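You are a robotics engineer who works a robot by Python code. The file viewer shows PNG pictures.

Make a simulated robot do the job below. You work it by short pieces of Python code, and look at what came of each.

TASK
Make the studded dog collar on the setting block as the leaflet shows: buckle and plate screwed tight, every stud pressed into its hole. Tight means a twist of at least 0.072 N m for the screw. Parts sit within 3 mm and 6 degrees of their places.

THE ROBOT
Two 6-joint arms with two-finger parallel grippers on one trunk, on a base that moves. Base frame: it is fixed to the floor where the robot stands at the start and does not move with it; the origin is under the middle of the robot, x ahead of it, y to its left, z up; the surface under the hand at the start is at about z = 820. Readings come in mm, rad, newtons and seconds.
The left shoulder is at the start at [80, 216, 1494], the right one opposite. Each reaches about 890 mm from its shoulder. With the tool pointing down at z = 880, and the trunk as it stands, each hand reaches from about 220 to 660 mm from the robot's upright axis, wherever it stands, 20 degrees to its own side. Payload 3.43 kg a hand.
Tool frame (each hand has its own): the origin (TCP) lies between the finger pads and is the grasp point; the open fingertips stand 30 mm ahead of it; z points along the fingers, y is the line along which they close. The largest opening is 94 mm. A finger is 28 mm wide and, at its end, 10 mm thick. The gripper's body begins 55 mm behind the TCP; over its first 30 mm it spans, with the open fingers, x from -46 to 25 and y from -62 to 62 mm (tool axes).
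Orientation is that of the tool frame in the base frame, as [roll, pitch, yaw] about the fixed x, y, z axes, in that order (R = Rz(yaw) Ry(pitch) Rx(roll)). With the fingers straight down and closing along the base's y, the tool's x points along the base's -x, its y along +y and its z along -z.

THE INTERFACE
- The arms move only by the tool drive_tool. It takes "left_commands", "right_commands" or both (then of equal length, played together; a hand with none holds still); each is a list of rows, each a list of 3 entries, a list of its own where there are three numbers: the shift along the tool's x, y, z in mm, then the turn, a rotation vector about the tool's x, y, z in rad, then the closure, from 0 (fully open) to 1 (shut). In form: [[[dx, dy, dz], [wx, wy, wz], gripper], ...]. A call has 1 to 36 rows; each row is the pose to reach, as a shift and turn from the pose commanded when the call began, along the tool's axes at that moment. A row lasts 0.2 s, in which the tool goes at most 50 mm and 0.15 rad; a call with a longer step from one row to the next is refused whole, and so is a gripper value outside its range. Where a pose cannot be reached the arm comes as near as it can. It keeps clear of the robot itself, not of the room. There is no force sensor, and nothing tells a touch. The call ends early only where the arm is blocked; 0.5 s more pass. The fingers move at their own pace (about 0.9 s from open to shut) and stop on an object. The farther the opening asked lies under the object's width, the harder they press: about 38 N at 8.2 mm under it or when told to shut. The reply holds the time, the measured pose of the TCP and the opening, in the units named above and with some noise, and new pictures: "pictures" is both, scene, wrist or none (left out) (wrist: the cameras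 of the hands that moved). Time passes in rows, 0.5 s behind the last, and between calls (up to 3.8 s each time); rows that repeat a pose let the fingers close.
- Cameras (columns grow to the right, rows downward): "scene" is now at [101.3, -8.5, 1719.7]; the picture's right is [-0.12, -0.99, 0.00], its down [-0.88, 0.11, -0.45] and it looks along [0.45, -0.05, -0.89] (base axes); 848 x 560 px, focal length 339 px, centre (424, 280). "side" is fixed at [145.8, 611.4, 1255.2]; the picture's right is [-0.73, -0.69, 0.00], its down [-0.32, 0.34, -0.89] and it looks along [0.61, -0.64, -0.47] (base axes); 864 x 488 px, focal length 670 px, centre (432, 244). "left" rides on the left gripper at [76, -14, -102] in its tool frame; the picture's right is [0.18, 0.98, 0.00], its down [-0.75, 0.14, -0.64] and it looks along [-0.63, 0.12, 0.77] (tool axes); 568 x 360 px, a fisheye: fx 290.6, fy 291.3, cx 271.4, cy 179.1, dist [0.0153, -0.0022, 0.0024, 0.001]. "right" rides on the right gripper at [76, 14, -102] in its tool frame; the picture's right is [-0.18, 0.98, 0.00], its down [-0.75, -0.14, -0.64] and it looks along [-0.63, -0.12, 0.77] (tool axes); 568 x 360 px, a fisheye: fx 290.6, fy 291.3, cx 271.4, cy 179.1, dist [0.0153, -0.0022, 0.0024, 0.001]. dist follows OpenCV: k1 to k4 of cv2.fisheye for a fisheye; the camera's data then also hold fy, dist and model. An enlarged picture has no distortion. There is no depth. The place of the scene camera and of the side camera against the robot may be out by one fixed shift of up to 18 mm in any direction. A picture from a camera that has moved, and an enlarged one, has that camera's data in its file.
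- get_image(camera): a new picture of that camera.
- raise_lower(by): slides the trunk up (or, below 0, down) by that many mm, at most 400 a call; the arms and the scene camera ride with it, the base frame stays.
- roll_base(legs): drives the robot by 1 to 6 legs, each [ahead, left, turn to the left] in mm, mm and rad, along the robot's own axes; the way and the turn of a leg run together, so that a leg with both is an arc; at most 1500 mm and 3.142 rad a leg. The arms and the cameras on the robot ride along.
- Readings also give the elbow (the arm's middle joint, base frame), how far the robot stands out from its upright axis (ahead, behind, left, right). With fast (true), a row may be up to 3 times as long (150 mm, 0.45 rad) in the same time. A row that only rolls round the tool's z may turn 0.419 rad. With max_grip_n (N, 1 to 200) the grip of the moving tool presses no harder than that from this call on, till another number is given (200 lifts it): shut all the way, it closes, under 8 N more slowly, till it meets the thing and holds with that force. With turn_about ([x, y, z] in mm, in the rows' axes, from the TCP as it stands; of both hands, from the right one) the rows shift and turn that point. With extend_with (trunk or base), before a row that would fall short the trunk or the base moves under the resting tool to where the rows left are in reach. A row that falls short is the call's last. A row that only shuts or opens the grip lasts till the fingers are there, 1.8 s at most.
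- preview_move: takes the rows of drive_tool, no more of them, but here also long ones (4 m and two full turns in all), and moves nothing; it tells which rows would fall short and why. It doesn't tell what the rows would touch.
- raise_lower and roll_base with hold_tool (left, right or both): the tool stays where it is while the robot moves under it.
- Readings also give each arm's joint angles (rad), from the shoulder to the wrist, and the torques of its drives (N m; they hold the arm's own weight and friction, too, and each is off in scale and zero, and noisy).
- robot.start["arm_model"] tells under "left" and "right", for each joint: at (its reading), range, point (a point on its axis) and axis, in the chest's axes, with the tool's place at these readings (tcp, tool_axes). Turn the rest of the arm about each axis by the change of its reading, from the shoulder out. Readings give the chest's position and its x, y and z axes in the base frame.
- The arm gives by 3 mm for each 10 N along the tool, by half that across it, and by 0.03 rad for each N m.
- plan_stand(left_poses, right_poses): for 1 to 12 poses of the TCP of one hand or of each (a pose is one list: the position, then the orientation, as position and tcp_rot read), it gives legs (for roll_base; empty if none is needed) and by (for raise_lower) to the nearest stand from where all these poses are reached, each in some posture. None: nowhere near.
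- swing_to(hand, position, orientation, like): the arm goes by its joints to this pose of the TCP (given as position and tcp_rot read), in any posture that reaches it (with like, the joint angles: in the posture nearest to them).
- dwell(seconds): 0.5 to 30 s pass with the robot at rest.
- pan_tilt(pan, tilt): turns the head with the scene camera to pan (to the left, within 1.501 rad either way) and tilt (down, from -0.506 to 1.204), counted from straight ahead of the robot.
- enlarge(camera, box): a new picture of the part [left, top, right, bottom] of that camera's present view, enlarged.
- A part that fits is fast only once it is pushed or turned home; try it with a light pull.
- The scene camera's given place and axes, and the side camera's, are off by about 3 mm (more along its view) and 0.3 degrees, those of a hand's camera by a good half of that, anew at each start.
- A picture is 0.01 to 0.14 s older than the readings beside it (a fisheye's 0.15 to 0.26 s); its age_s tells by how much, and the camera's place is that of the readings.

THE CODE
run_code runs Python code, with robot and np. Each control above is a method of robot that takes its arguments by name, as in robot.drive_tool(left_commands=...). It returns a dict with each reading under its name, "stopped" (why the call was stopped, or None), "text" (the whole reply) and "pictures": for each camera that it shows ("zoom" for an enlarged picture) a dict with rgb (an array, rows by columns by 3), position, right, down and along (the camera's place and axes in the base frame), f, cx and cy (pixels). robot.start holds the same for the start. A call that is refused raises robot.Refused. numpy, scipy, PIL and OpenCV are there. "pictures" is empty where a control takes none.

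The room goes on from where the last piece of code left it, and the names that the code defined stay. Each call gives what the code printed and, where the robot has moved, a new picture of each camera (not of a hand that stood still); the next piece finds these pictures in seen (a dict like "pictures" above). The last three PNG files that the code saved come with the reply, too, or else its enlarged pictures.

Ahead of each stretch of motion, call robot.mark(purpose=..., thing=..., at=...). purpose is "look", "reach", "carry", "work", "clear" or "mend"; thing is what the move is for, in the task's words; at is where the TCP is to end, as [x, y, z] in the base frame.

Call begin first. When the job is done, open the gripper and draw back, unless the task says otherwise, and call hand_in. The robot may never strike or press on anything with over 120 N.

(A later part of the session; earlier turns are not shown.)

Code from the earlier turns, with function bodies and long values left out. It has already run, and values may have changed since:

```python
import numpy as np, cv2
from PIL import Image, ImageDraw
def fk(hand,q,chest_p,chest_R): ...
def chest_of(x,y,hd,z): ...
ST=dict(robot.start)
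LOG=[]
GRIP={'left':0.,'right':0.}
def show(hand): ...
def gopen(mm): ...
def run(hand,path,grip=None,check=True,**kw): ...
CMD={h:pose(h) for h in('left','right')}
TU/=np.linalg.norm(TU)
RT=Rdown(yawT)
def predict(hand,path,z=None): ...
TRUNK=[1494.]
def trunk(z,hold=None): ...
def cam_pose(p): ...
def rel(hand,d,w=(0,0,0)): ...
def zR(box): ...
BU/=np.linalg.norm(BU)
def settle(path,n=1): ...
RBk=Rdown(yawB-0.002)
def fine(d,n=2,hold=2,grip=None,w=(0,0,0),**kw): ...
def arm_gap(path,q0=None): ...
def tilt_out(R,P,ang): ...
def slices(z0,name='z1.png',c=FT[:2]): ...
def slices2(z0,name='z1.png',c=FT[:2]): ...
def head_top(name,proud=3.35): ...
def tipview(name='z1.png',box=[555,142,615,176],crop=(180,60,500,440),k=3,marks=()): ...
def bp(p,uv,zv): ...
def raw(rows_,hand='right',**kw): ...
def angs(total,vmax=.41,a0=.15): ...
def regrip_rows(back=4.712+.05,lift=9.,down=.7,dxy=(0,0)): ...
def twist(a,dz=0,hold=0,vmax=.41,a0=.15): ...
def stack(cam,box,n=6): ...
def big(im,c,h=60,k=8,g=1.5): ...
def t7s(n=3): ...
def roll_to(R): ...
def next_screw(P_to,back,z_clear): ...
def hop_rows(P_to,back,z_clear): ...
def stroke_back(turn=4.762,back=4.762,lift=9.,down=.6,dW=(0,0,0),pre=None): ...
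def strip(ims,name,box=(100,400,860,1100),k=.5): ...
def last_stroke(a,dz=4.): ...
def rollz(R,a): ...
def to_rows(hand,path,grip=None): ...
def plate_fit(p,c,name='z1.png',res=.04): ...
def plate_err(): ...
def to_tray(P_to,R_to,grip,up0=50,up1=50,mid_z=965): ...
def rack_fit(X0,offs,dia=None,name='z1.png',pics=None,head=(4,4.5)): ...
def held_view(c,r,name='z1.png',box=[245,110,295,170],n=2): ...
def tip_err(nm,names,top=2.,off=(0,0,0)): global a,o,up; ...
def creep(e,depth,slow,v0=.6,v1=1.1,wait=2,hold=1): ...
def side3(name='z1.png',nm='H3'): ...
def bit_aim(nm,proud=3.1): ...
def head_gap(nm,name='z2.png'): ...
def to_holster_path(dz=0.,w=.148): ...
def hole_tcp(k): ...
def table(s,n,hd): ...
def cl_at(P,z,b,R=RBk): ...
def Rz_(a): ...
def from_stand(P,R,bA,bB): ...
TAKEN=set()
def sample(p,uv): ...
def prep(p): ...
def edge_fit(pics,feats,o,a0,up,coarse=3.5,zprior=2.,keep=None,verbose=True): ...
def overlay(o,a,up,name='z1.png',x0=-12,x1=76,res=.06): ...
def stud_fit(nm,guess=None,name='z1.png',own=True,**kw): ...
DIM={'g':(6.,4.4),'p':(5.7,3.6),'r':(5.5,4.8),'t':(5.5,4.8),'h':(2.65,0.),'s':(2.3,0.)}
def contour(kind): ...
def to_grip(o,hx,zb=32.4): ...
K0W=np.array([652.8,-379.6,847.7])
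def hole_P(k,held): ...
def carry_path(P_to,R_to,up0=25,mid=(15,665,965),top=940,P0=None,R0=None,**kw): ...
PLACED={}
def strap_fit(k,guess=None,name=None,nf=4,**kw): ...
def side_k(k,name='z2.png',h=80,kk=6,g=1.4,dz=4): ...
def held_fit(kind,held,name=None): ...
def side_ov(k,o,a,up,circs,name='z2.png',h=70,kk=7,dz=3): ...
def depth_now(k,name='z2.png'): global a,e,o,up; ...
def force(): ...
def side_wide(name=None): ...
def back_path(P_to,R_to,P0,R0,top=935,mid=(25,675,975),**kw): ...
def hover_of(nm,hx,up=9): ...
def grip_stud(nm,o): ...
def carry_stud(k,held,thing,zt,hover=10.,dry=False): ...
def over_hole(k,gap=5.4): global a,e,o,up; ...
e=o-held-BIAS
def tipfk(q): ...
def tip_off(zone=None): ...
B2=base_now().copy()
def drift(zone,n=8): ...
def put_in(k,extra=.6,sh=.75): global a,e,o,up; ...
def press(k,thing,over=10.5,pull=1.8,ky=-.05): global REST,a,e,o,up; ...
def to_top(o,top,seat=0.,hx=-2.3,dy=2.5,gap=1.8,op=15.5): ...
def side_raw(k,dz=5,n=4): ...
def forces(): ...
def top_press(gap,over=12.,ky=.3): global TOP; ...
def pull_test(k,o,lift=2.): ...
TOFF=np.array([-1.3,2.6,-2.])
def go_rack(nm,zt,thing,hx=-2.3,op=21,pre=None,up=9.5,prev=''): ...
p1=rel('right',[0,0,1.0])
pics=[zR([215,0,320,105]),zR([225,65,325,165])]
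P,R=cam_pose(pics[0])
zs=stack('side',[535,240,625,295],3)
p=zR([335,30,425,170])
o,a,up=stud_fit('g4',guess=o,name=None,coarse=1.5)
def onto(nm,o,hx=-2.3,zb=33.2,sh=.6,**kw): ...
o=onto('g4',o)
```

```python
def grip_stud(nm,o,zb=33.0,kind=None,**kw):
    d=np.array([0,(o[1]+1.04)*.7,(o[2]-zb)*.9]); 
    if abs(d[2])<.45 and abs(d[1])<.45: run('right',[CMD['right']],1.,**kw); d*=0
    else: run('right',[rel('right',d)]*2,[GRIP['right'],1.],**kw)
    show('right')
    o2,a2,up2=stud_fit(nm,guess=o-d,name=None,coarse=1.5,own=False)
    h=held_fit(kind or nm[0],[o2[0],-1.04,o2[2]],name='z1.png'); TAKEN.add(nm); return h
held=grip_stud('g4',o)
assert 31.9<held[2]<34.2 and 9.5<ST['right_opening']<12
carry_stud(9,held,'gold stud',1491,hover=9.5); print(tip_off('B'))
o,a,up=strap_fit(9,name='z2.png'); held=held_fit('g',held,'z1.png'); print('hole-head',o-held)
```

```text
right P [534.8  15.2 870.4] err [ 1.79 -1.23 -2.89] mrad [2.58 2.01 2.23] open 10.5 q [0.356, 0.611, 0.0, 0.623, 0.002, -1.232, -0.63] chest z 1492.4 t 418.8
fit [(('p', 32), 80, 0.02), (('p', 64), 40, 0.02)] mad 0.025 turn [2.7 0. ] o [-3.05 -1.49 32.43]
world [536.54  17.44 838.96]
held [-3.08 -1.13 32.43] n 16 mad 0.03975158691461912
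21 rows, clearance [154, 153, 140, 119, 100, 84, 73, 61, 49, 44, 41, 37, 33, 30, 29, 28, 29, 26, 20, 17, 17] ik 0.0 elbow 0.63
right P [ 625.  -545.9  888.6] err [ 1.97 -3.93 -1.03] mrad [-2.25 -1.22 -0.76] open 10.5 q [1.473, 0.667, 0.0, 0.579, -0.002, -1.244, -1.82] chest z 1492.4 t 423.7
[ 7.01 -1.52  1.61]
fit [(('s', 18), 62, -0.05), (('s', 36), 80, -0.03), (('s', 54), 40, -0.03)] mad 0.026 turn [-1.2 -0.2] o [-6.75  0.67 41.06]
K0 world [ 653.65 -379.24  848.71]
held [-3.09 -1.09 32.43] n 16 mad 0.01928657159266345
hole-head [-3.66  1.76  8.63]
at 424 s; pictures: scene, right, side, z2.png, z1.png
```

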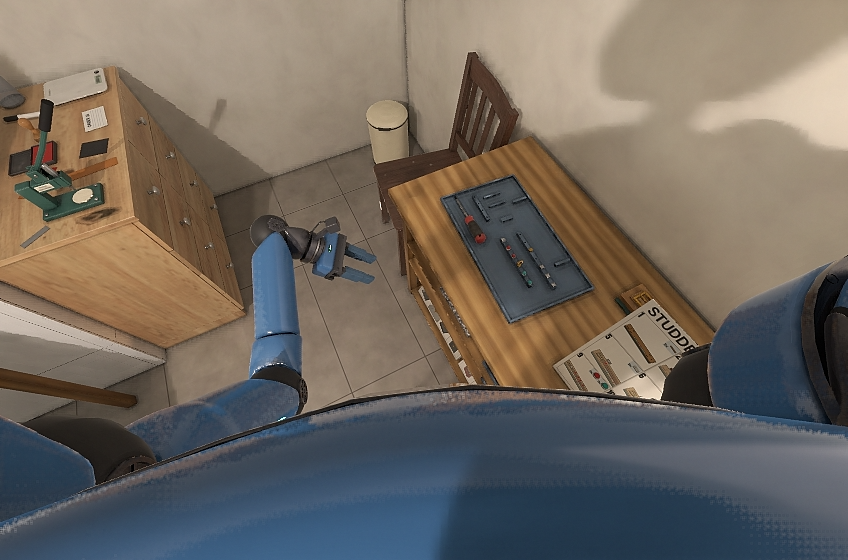

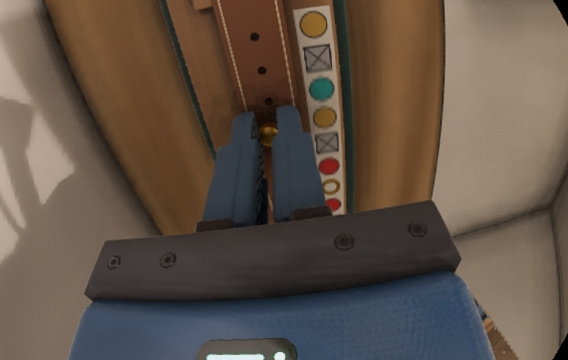

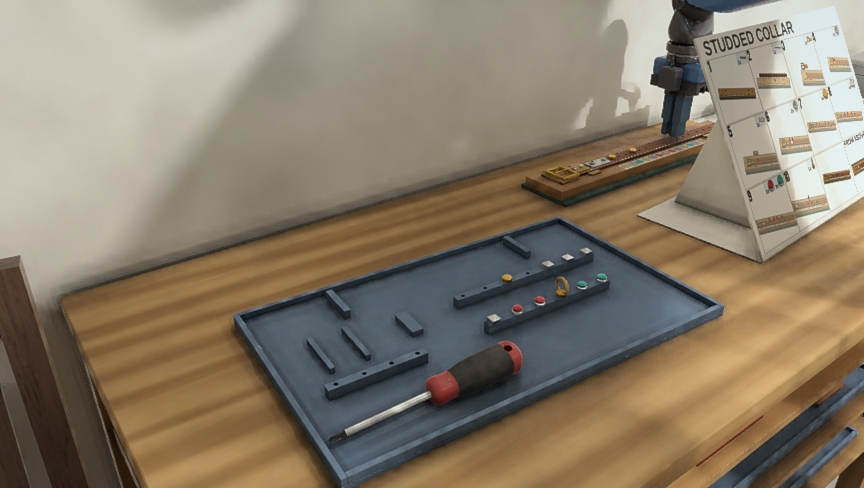

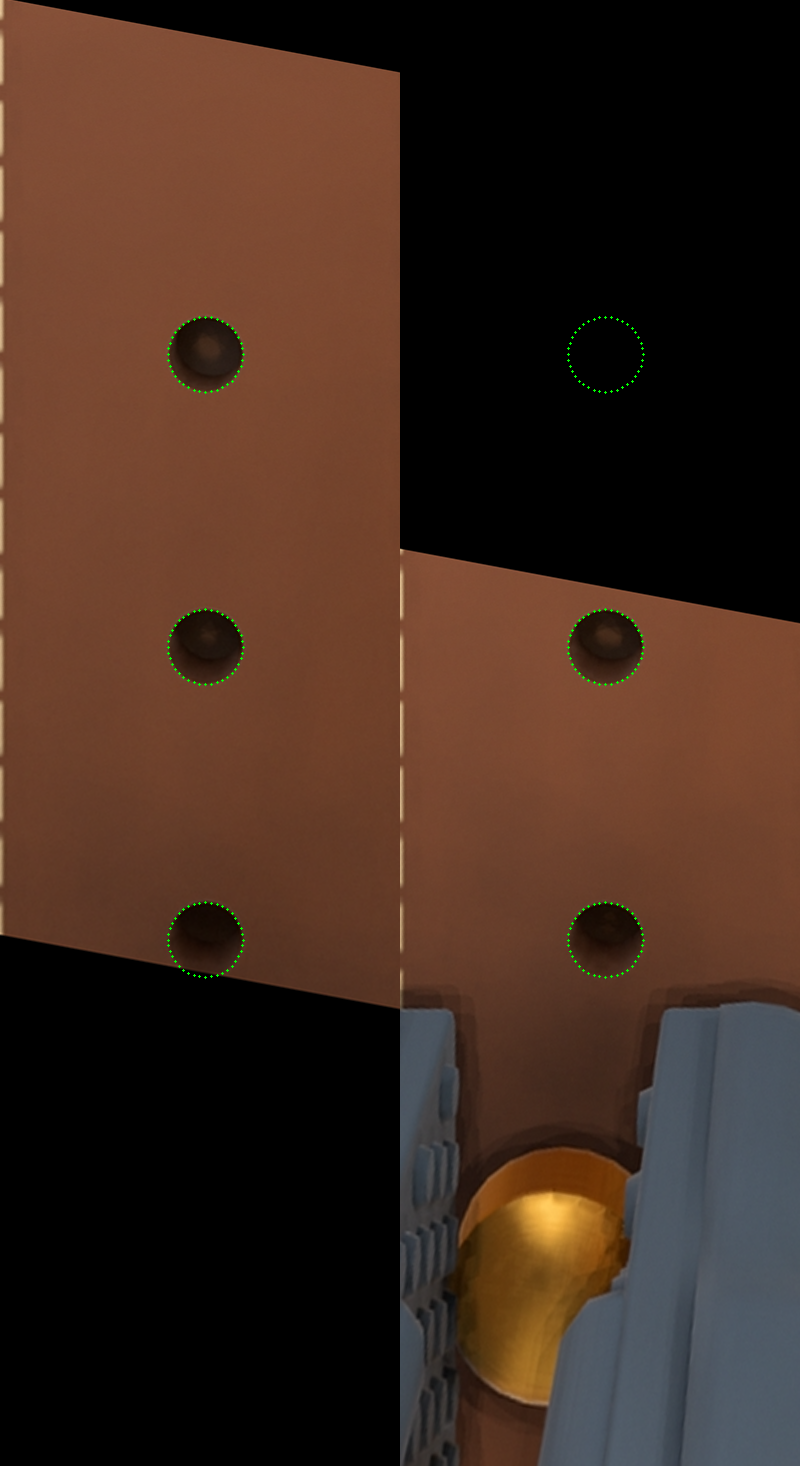

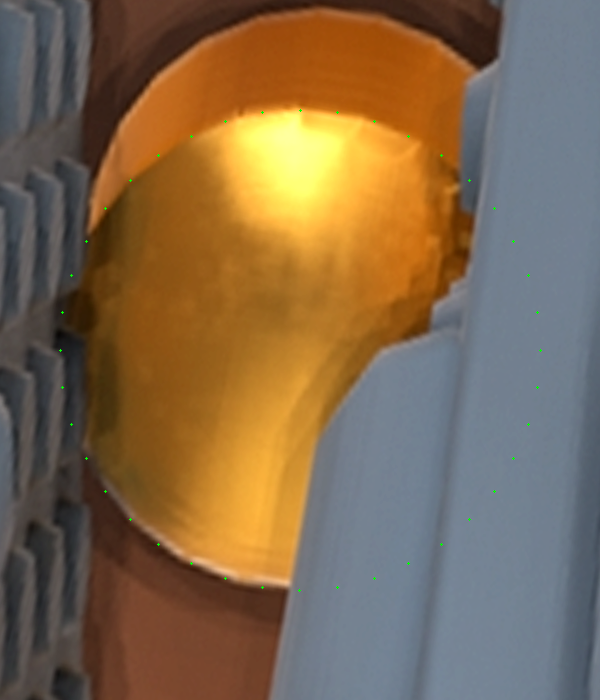

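```python
BIAS=np.array([.3,.15,0])
def over_hole(k,gap=5.5,sh=.6):
    global o,a,up,e
    e=o-held-BIAS; d0=np.array([e[0],e[1],e[2]-gap]); d=d0-sh*drift('B',4); fine(d,n=2,hold=2); print('off',tip_off('B'))
    o,a,up=strap_fit(k,guess=o-d0,coarse=2.5,verbose=False); e=o-held-BIAS; print('hole-head',e)
    side_k(k,'z3.png',h=90,kk=4,dz=4)
over_hole(9)
```

```text
expected drift [-1.12 -0.08 -0.87]
right P [ 624.  -540.6  884.5] err [ 2.03 -2.16 -1.48] mrad [-2.25 -1.22  0.24] open 10.5 q [1.466, 0.66, 0.0, 0.583, -0.002, -1.239, -1.815] chest z 1492.4 t 424.6
[0.54, 17.2, 1.73, 7.54, -0.05, -0.19, -0.06]
off [ 6.19 -2.41  0.59]
K0 world [ 653.54 -380.42  846.99]
hole-head [ 0.78 -0.36  5.84]
at 425 s; pictures: scene, right, side, z3.png
```

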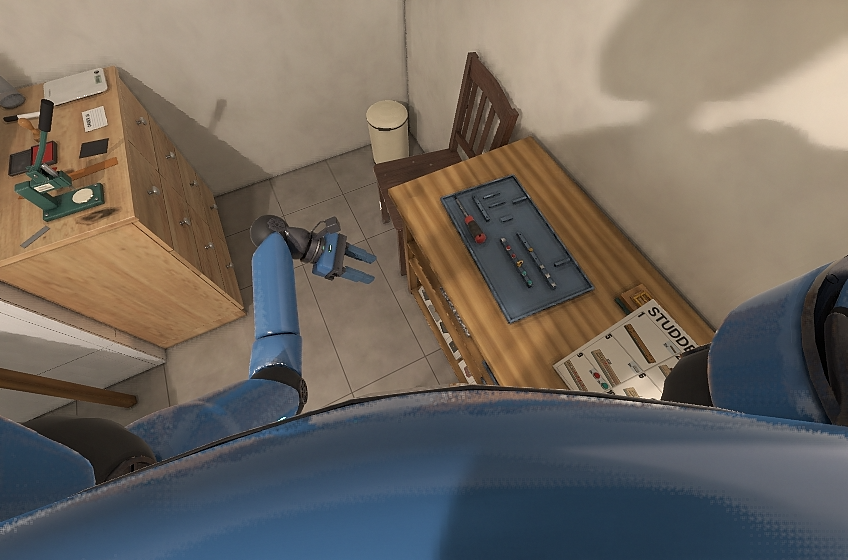

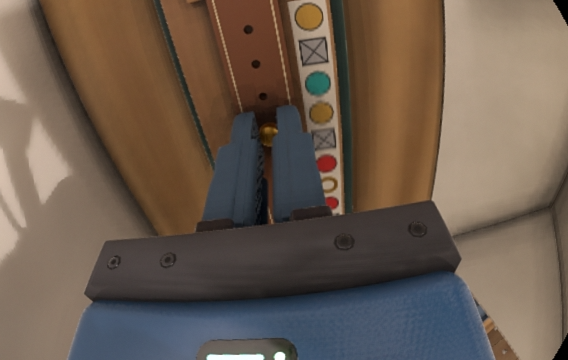

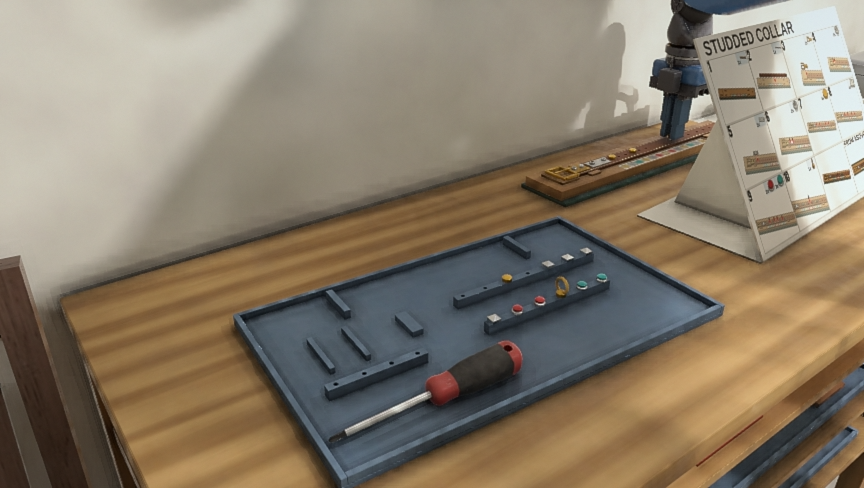

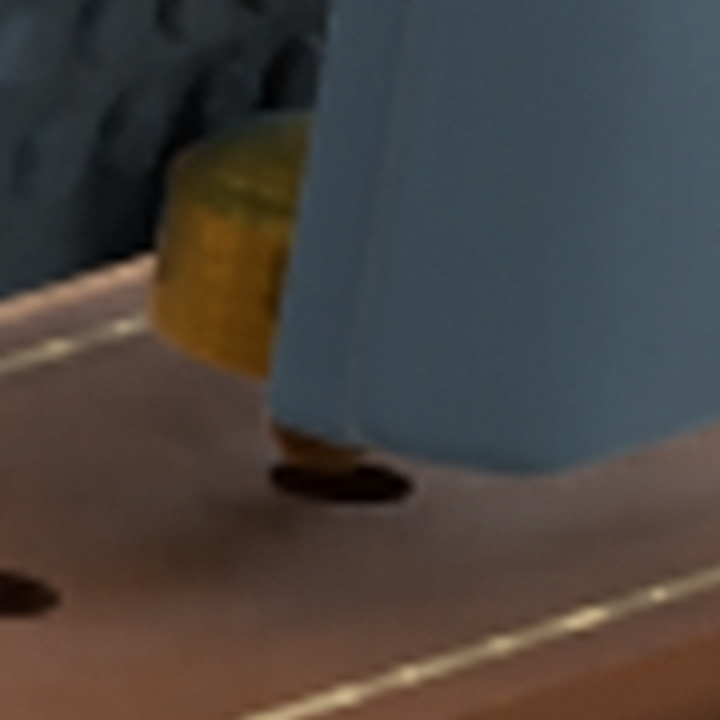

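```python
def put_in(k,extra=-.2,sh=.6):
    global o,a,up,e
    d=e-sh*drift('B',4); print('aim',d); creep(d,d[2]+extra,slow=e[2]-3,v0=.9,v1=1.5,wait=1 if np.hypot(d[0],d[1])<1.2 else 2,hold=1); print('off',tip_off(),forces())
    o,a,up=strap_fit(k,guess=held+[0,0,1.5],coarse=2,zprior=4,verbose=False); e=o-held-BIAS; print('hole-head',e)
    side_k(k,'z3.png',h=90,kk=4,dz=4)
put_in(9)
```

```text
expected drift [0.08 0.52 0.36]
aim [ 0.73 -0.67  5.62]
right P [ 624.4 -540.6  879.2] err [ 1.9  -1.33 -1.36] mrad [-4.22 -0.86 -0.76] open 10.5 q [1.466, 0.688, 0.0, 0.51, -0.002, -1.196, -1.815] chest z 1491.0 t 426.5
[0.36, 17.01, 1.69, 7.19, 0.01, -0.02, -0.06] [-96.8, -280.8, 1491.0]
off [ 5.53 -2.07  0.88] Fz 2 Fy 1 Fx 0
K0 world [ 652.18 -380.43  847.3 ]
hole-head [-0.    0.45  0.52]
at 426 s; pictures: scene, right, side, z3.png
```

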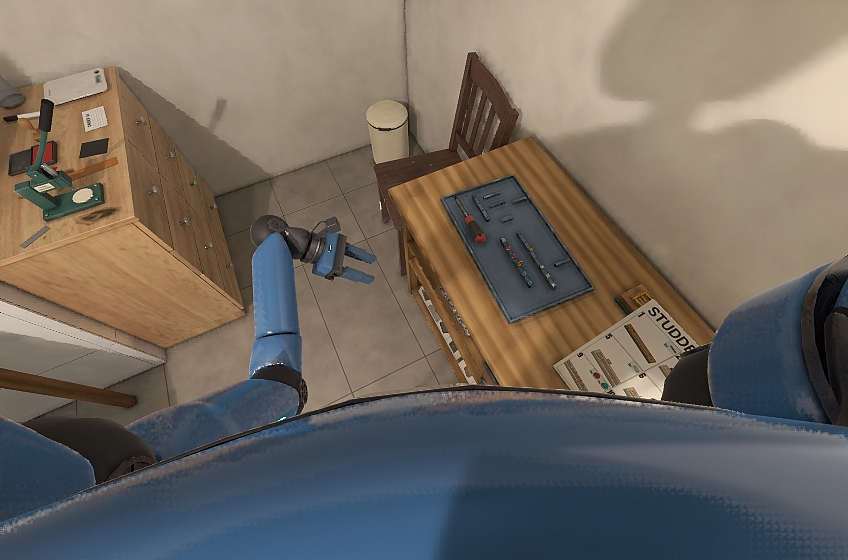

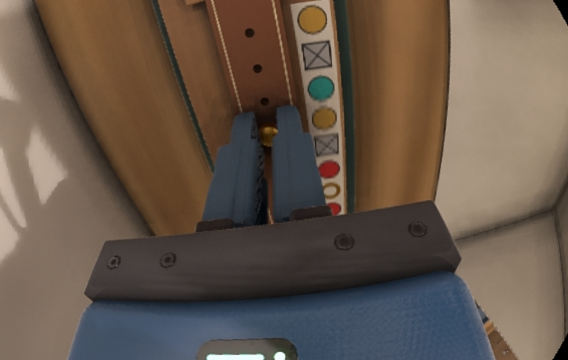

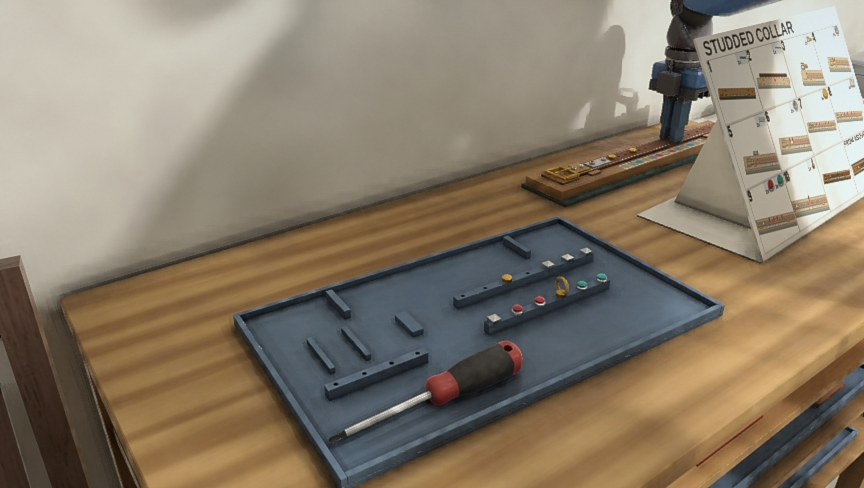

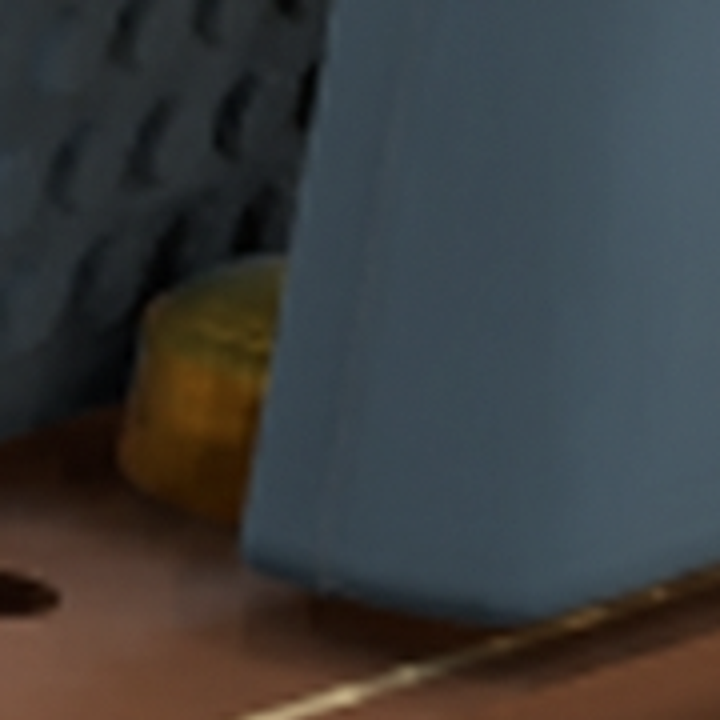

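```python
def press(k,thing,over=13.,pull=2.6,ky=.3):
    global o,a,up,e,REST
    P,R=CMD['right']; REST=(P+R@[0,0,max(e[2],0)],R)
    robot.mark(purpose="work",thing=thing,at=list(map(float,REST[0])))
    z0,c0=side_raw(k,n=2)
    path=[(REST[0]+R@[0,ky*z,z],R) for z in(over*.25,over*.6,over*.9,over)]
    run('right',path); show('right'); print('press',forces())
    o,a,up=strap_fit(k,guess=held+[0,0,0],coarse=1.5,zprior=4,verbose=False); print('pressed: strap in hand',o)
    z1,c1=side_raw(k,n=2)
    path=[(REST[0]+R@[0,ky*max(z,0),z],R) for z in(over*.6,over*.2,-pull*.6,-pull)]
    run('right',settle(path,2)); show('right'); print('pull',forces(),'off',tip_off())
    o,a,up=strap_fit(k,guess=held+[0,0,0.5],coarse=1.5,zprior=4,verbose=False); print('pulled: strap in hand',o)
    z2,c2=side_raw(k,n=2); Image.fromarray(np.hstack([big(z['rgb'],c,120,2) for z,c in((z0,c0),(z1,c1),(z2,c2))])).save('z3.png')
press(9,'gold stud')
```

```text
right P [ 622.2 -541.3  878.1] err [ 3.54 -2.71 11.06] mrad [-3.29 -7.13  2.24] open 10.5 q [1.468, 0.716, 0.0, 0.447, 0.0, -1.157, -1.819] chest z 1490.8 t 427.7
press Fz 26 Fy 3 Fx -1
K0 world [ 652.63 -381.02  847.51]
pressed: strap in hand [-3.15 -1.09 32.  ]
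right P [ 624.  -541.2  881. ] err [ 1.5  -1.93 -1.64] mrad [-3.48  3.25  0.23] open 10.5 q [1.466, 0.686, 0.0, 0.517, -0.003, -1.203, -1.813] chest z 1490.7 t 428.9
pull Fz -3 Fy 2 Fx 1 off [ 5.69 -1.78  2.06]
K0 world [ 652.35 -378.75  849.19]
pulled: strap in hand [-3.19 -1.07 32.04]
at 429 s; pictures: scene, side, z3.png
```

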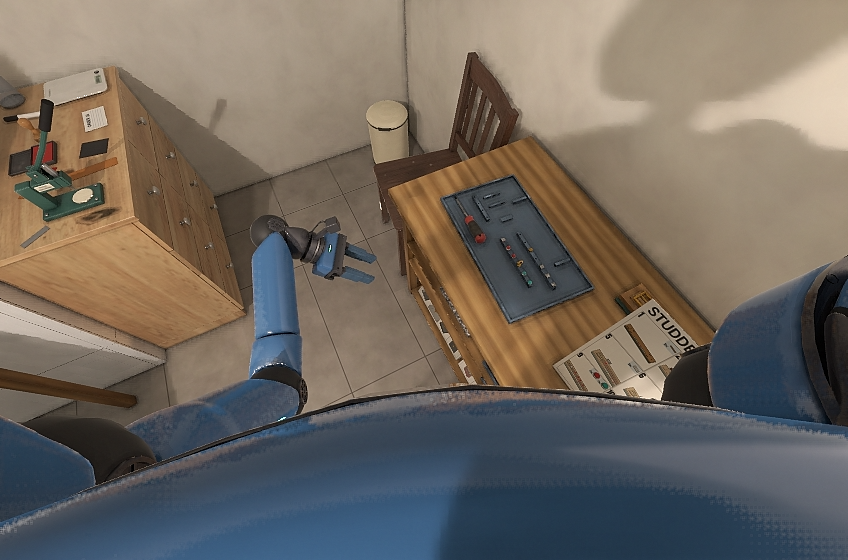

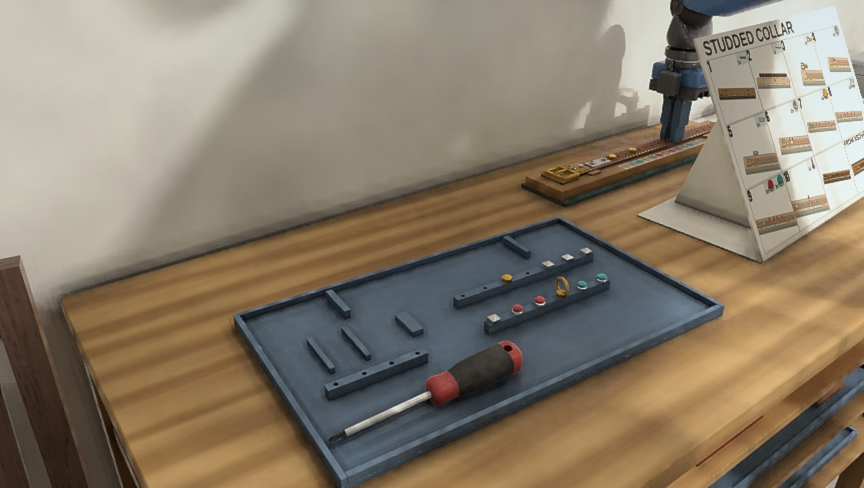

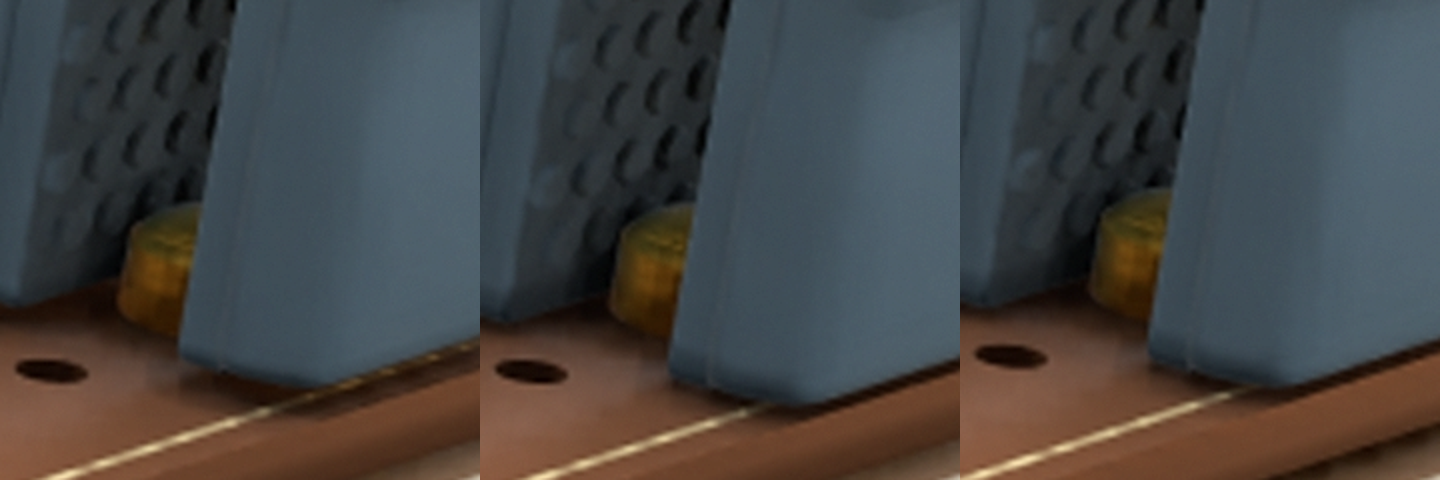

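```python
PLACED['K9']='g'
TOFF=np.array([-2.3,3.8,-1.])
p1=rel('right',[0,0,1.0])
go_rack('g3',1468,'gold stud',pre=[(p1,1.),(p1,gopen(19))],prev='gold stud')
o,a,up=stud_fit('g3',name='z1.png')
zs=stack('side',[590,112,720,186],2); Image.fromarray(np.clip(zs['rgb']*1.5,0,255).astype(np.uint8)).save('z3.png')
```

```text
21 rows, clearance 15 ik 0.0 elbow 0.59
trunk 1468.0 t 435.4
right P [544.6  44.7 879.5] err [ 3.62 -2.73 -1.3 ] mrad [-3.3  -0.78 -3.77] open 21.3 q [0.323, 0.696, 0.0, 0.572, -0.003, -1.271, -0.59] chest z 1469.1 t 435.4
off [ 4.68 -6.54  1.79]
fit [(('g', 0), 39, 0.0), (('h', 32), 51, -0.08), (('p', 64), 29, 0.03)] mad 0.048 turn [ 3.7 -0.1] o [-2.15  0.22 40.21]
world [544.12  47.56 839.09]
at 435 s; pictures: scene, right, left, side, z1.png, z3.png
```

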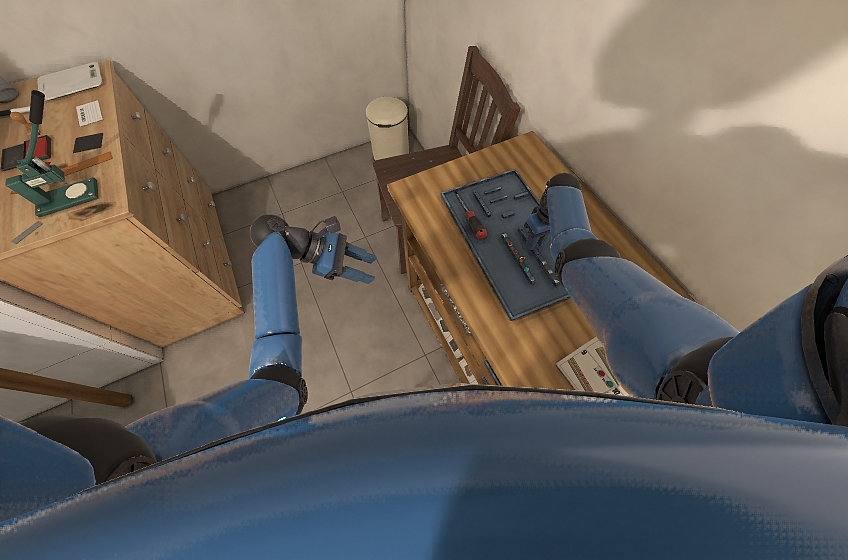

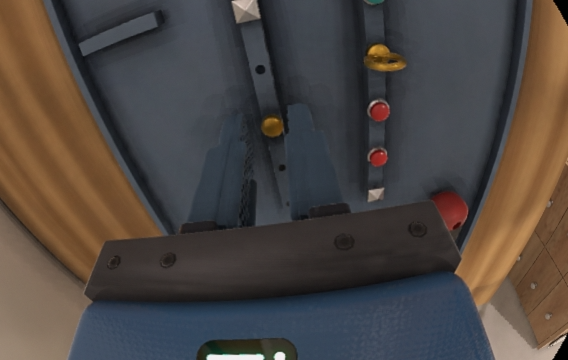

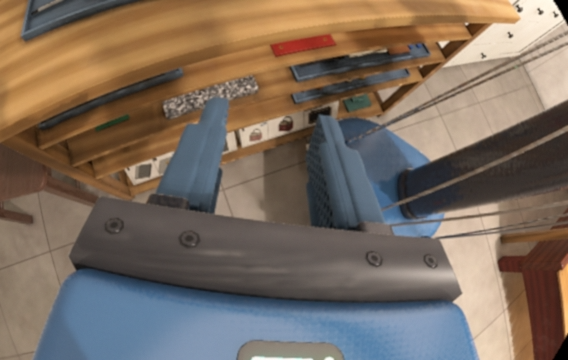

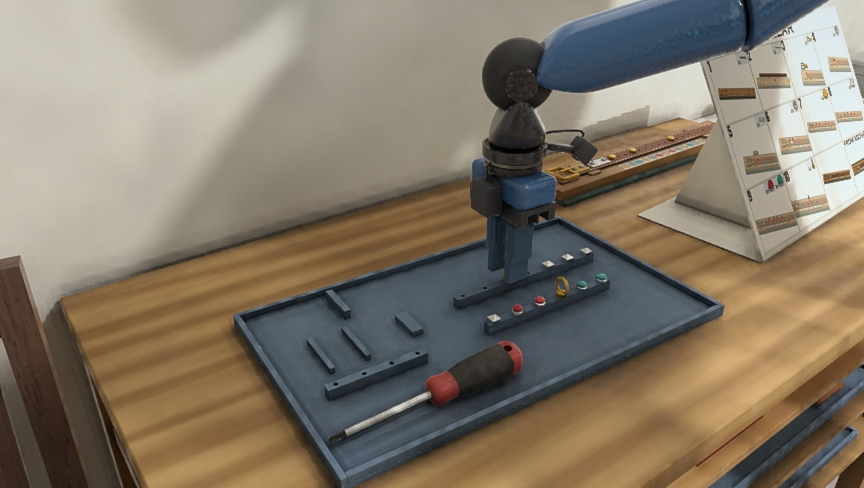

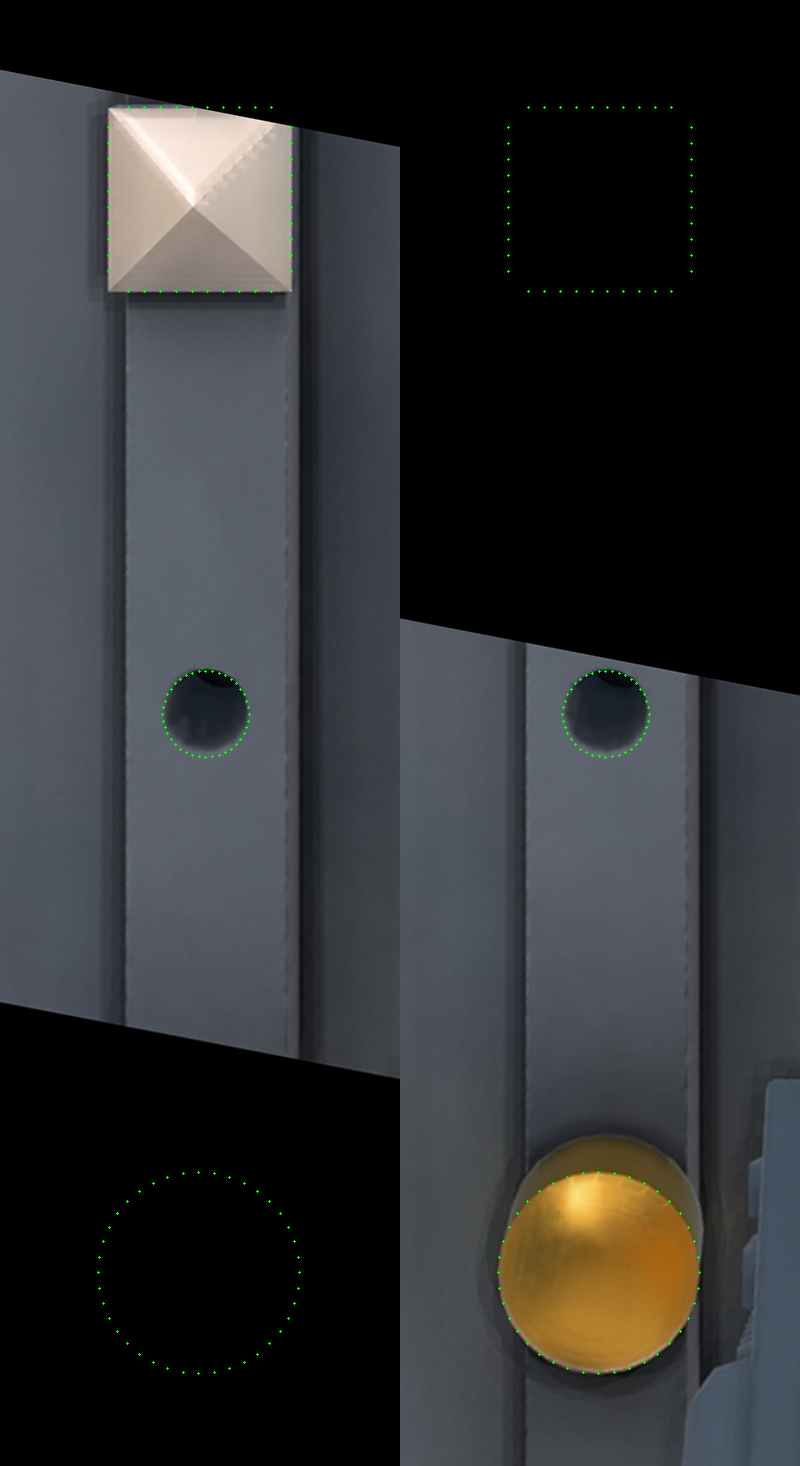

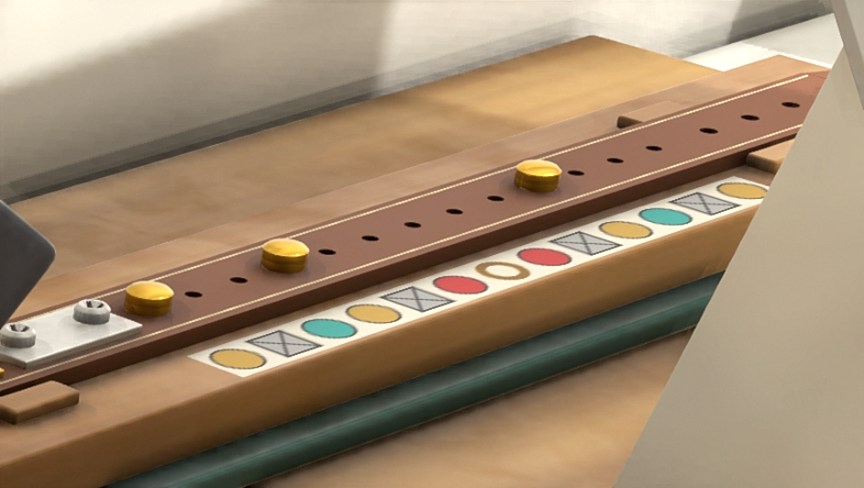

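```python
o=onto('g3',o,zb=33.5,sh=.4)
assert abs(o[1]+1.04)<2 and 31.5<o[2]<35.5
held=grip_stud('g3',o,zb=33.2)
```

```text
expected drift [-0.46  0.38  0.42]
move [0.34 1.11 6.54]
right P [542.8  45.3 870.3] err [ 2.98 -2.08 -3.96] mrad [-3.3  -0.78 -3.77] open 21.3 q [0.321, 0.714, 0.0, 0.513, -0.003, -1.229, -0.586] chest z 1469.1 t 436.6
[0.36, 18.59, 1.64, 7.15, -0.07, -0.09, -0.05]
fit [(('g', 0), 39, 0.01), (('h', 32), 55, -0.04), (('p', 64), 40, 0.03)] mad 0.046 turn [ 3.7 -0.2] o [-3.42 -1.81 33.76]
world [544.98  47.23 837.14]
right P [543.1  45.6 870. ] err [ 2.76 -1.65 -3.76] mrad [-3.3  -0.78 -3.77] open 10.7 q [0.321, 0.719, 0.0, 0.503, -0.003, -1.223, -0.586] chest z 1469.1 t 437.4
fit [(('h', 32), 80, -0.13), (('p', 64), 40, 0.07)] mad 0.124 turn [4.8 0.4] o [-3.05 -1.63 34.31]
world [545.03  47.31 836.39]
held [-3.78 -1.4  34.31] n 16 mad 0.051528570540494416
at 437 s; pictures: scene, right, side, z1.png
```

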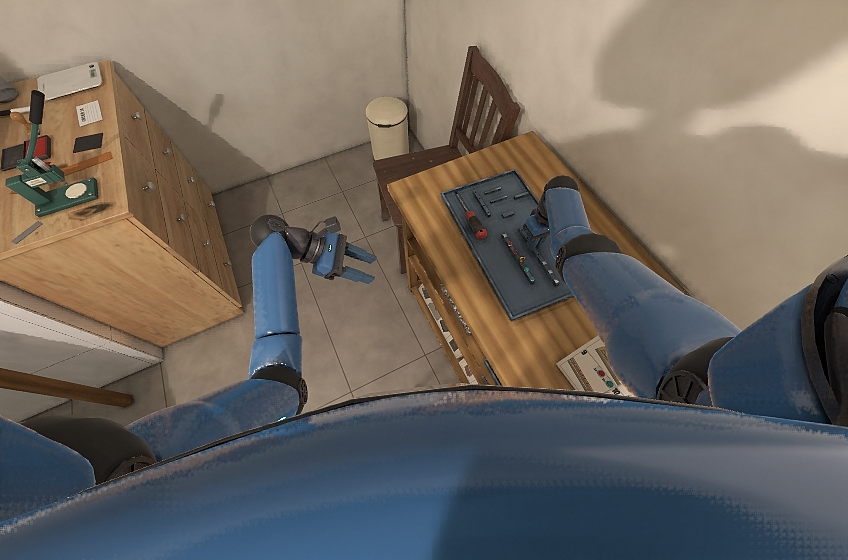

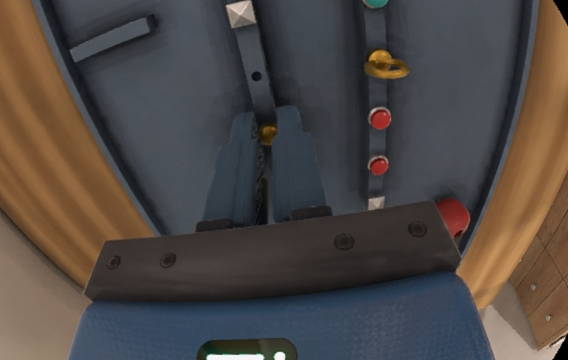

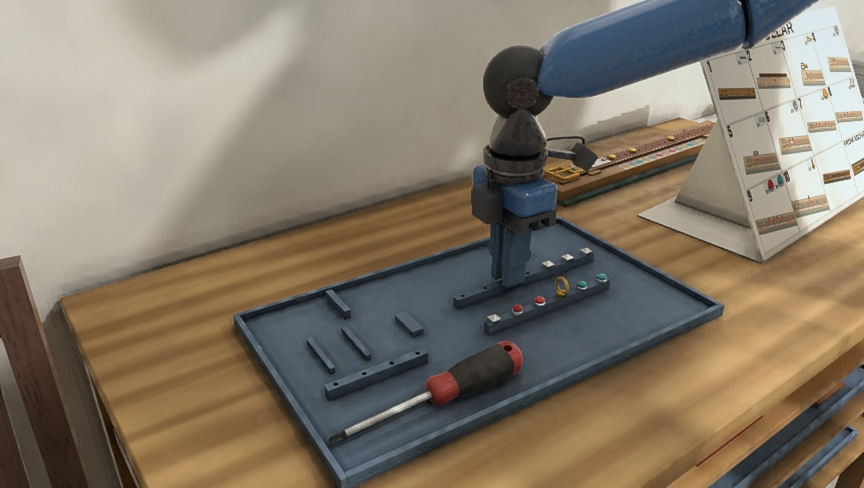

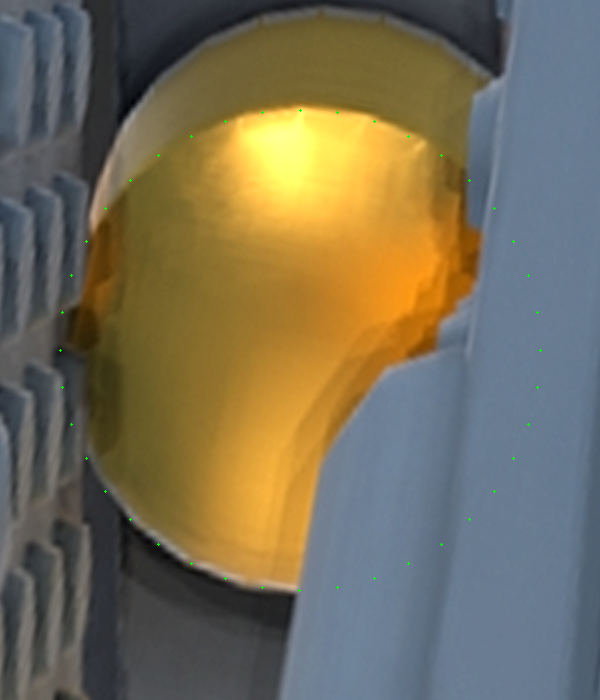

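```python
def fk_shift(i=-2,j=-1):
    cp,cR=chest_of(*B2,TRUNK[0]); A=[fk('right',np.array(LOG[n]['right_joint angles']),cp,cR) for n in(i,j)]
    return A[0][1].T@((A[1][0]+A[1][1]@[0,0,33.])-(A[0][0]+A[0][1]@[0,0,33.]))
DIM['h']=(2.55,0.)
d=fk_shift(); print(d,o-d)
print(stud_fit('g3',guess=o-d,name=None,coarse=1,own=False)[0])
held=held_fit('g',[(o-d)[0],-1.04,(o-d)[2]],'z1.png')
```

```text
[-0.64 -0.43  0.1 ] [-2.77 -1.38 33.66]
fit [(('h', 32), 80, -0.05), (('p', 64), 39, 0.07)] mad 0.05 turn [4.8 0.4] o [-3.01 -1.61 34.18]
world [545.01  47.28 836.52]
[-3.01 -1.61 34.18]
held [-3.39 -1.28 33.66] n 16 mad 0.04129182956895695
at 437 s; pictures: z1.png
```

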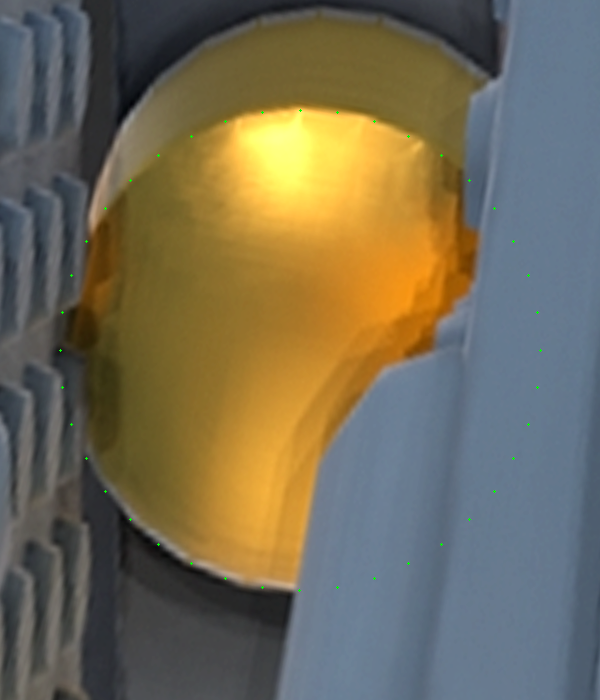

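```python
held=held_fit('g',[-3.17,-1.04,33.3],None)
BOFF=np.array([-3.,1.2,-.3])
_hp=hole_P
def hole_P(k,held): return K0W+18*k*BU-RBk@held+RBk@(np.array([-1.5,-.3,-.3])+np.array([-1.6,1.7,0])*k/9)
carry_stud(12,held,'gold stud',1468,hover=9.5); print(tip_off('B'))
o,a,up=strap_fit(12,name='z2.png'); held=held_fit('g',held,None); print('hole-head',o-held)
side_k(12,'z3.png',h=90,kk=4,dz=7);
```

```text
held [-3.18 -1.22 33.3 ] n 16 mad 0.03148738862656561
22 rows, clearance [166, 163, 146, 124, 103, 83, 67, 53, 37, 31, 28, 24, 20, 18, 17, 17, 18, 20, 19, 12, 8, 7] ik 0.0 elbow 0.62
Traceback (most recent call last):
  File "code221", line 6, in <module>
    carry_stud(12,held,'gold stud',1468,hover=9.5); print(tip_off('B'))
    ~~~~~~~~~~^^^^^^^^^^^^^^^^^^^^^^^^^^^^^^^^^^^^
  File "code197", line 11, in carry_stud
    assert min(c[0] for c in pr)>=9 and max(c[1] for c in pr)<.5
           ^^^^^^^^^^^^^^^^^^^^^^^^^^^^^^^^^^^^^^^^^^^^^^^^^^^^^
AssertionError
at 437 s; pictures: 1313_zoom.png, 1314_zoom.png
```

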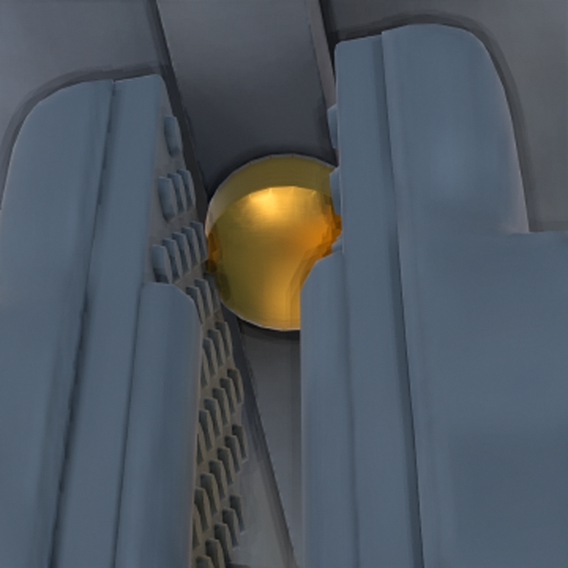

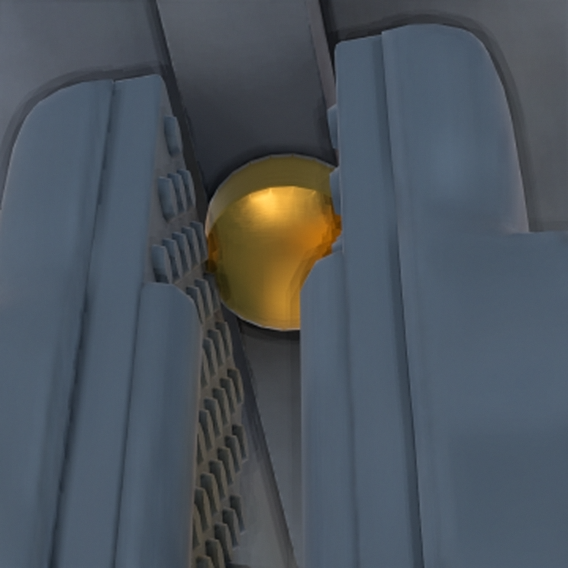

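```python
def carry_stud(k,held,thing,zt,hover=9.5,dry=False,R=None):
    R=RBk if R is None else R
    Pt=hole_P(k,held)+[0,0,hover]
    dz=zt-TRUNK[0]
    if dz>2:   # the trunk lifts it out of the rack
        path=carry_path(Pt,R,up0=0 if dz>45 else 45-dz,mid=(25,675,975),P0=CMD['right'][0]+[0,0,dz],R0=CMD['right'][1]); zc=zt
    else:
        path=carry_path(Pt-[0,0,min(dz,0)],R,up0=45,mid=(25,675,975)); zc=TRUNK[0]
    pr,qq=predict('right',path,zc); print(len(path),'rows, clearance',min(c[0] for c in pr),'ik',max(c[1] for c in pr),'elbow',min(c[2] for c in pr))
    if dry: return path
    assert min(c[0] for c in pr)>=12 and max(c[1] for c in pr)<.5
    robot.mark(purpose="carry",thing=thing,at=list(map(float,hole_P(k,held))))
    if dz>2: trunk(zt)
    run('right',settle(path,1 if dz<-2 else 2))
    if dz<-2: trunk(zt)
    show('right')
print(cl_at(hole_P(12,held),1478,B2)[:3],cl_at(hole_P(12,held)+RBk@[0,4,13],1478,B2)[:3])
carry_stud(12,held,'gold stud',1478,hover=9.5); print(tip_off('B'))
o,a,up=strap_fit(12,name='z2.png'); held=held_fit('g',held,None); print('hole-head',o-held)
side_k(12,'z3.png',h=90,kk=4,dz=7);
```

```text
(16, 0.5, 0.0) (15, 0.38, 0.0)
22 rows, clearance 16 ik 0.0 elbow 0.6
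trunk 1478.0 t 438.1
right P [ 613.4 -591.   889.9] err [ 1.14  0.31 -0.9 ] mrad [-2.31  4.07 -4.77] open 10.7 q [1.559, 0.702, 0.0, 0.571, -0.003, -1.272, -1.901] chest z 1476.0 t 443.3
[ 5.5  -1.3  -1.09]
fit [(('s', 26), 61, 0.03), (('s', 46), 23, 0.22), (('s', 66), 22, -0.01)] mad 0.13 turn [14.2 -0.1] o [-1.35 -1.43 43.31]
K0 world [ 652.82 -378.98  846.94]
held [-3.17 -1.17 33.3 ] n 16 mad 0.027132702281438686
hole-head [ 1.82 -0.25 10.01]
at 443 s; pictures: scene, right, left, side, z2.png, z3.png
```

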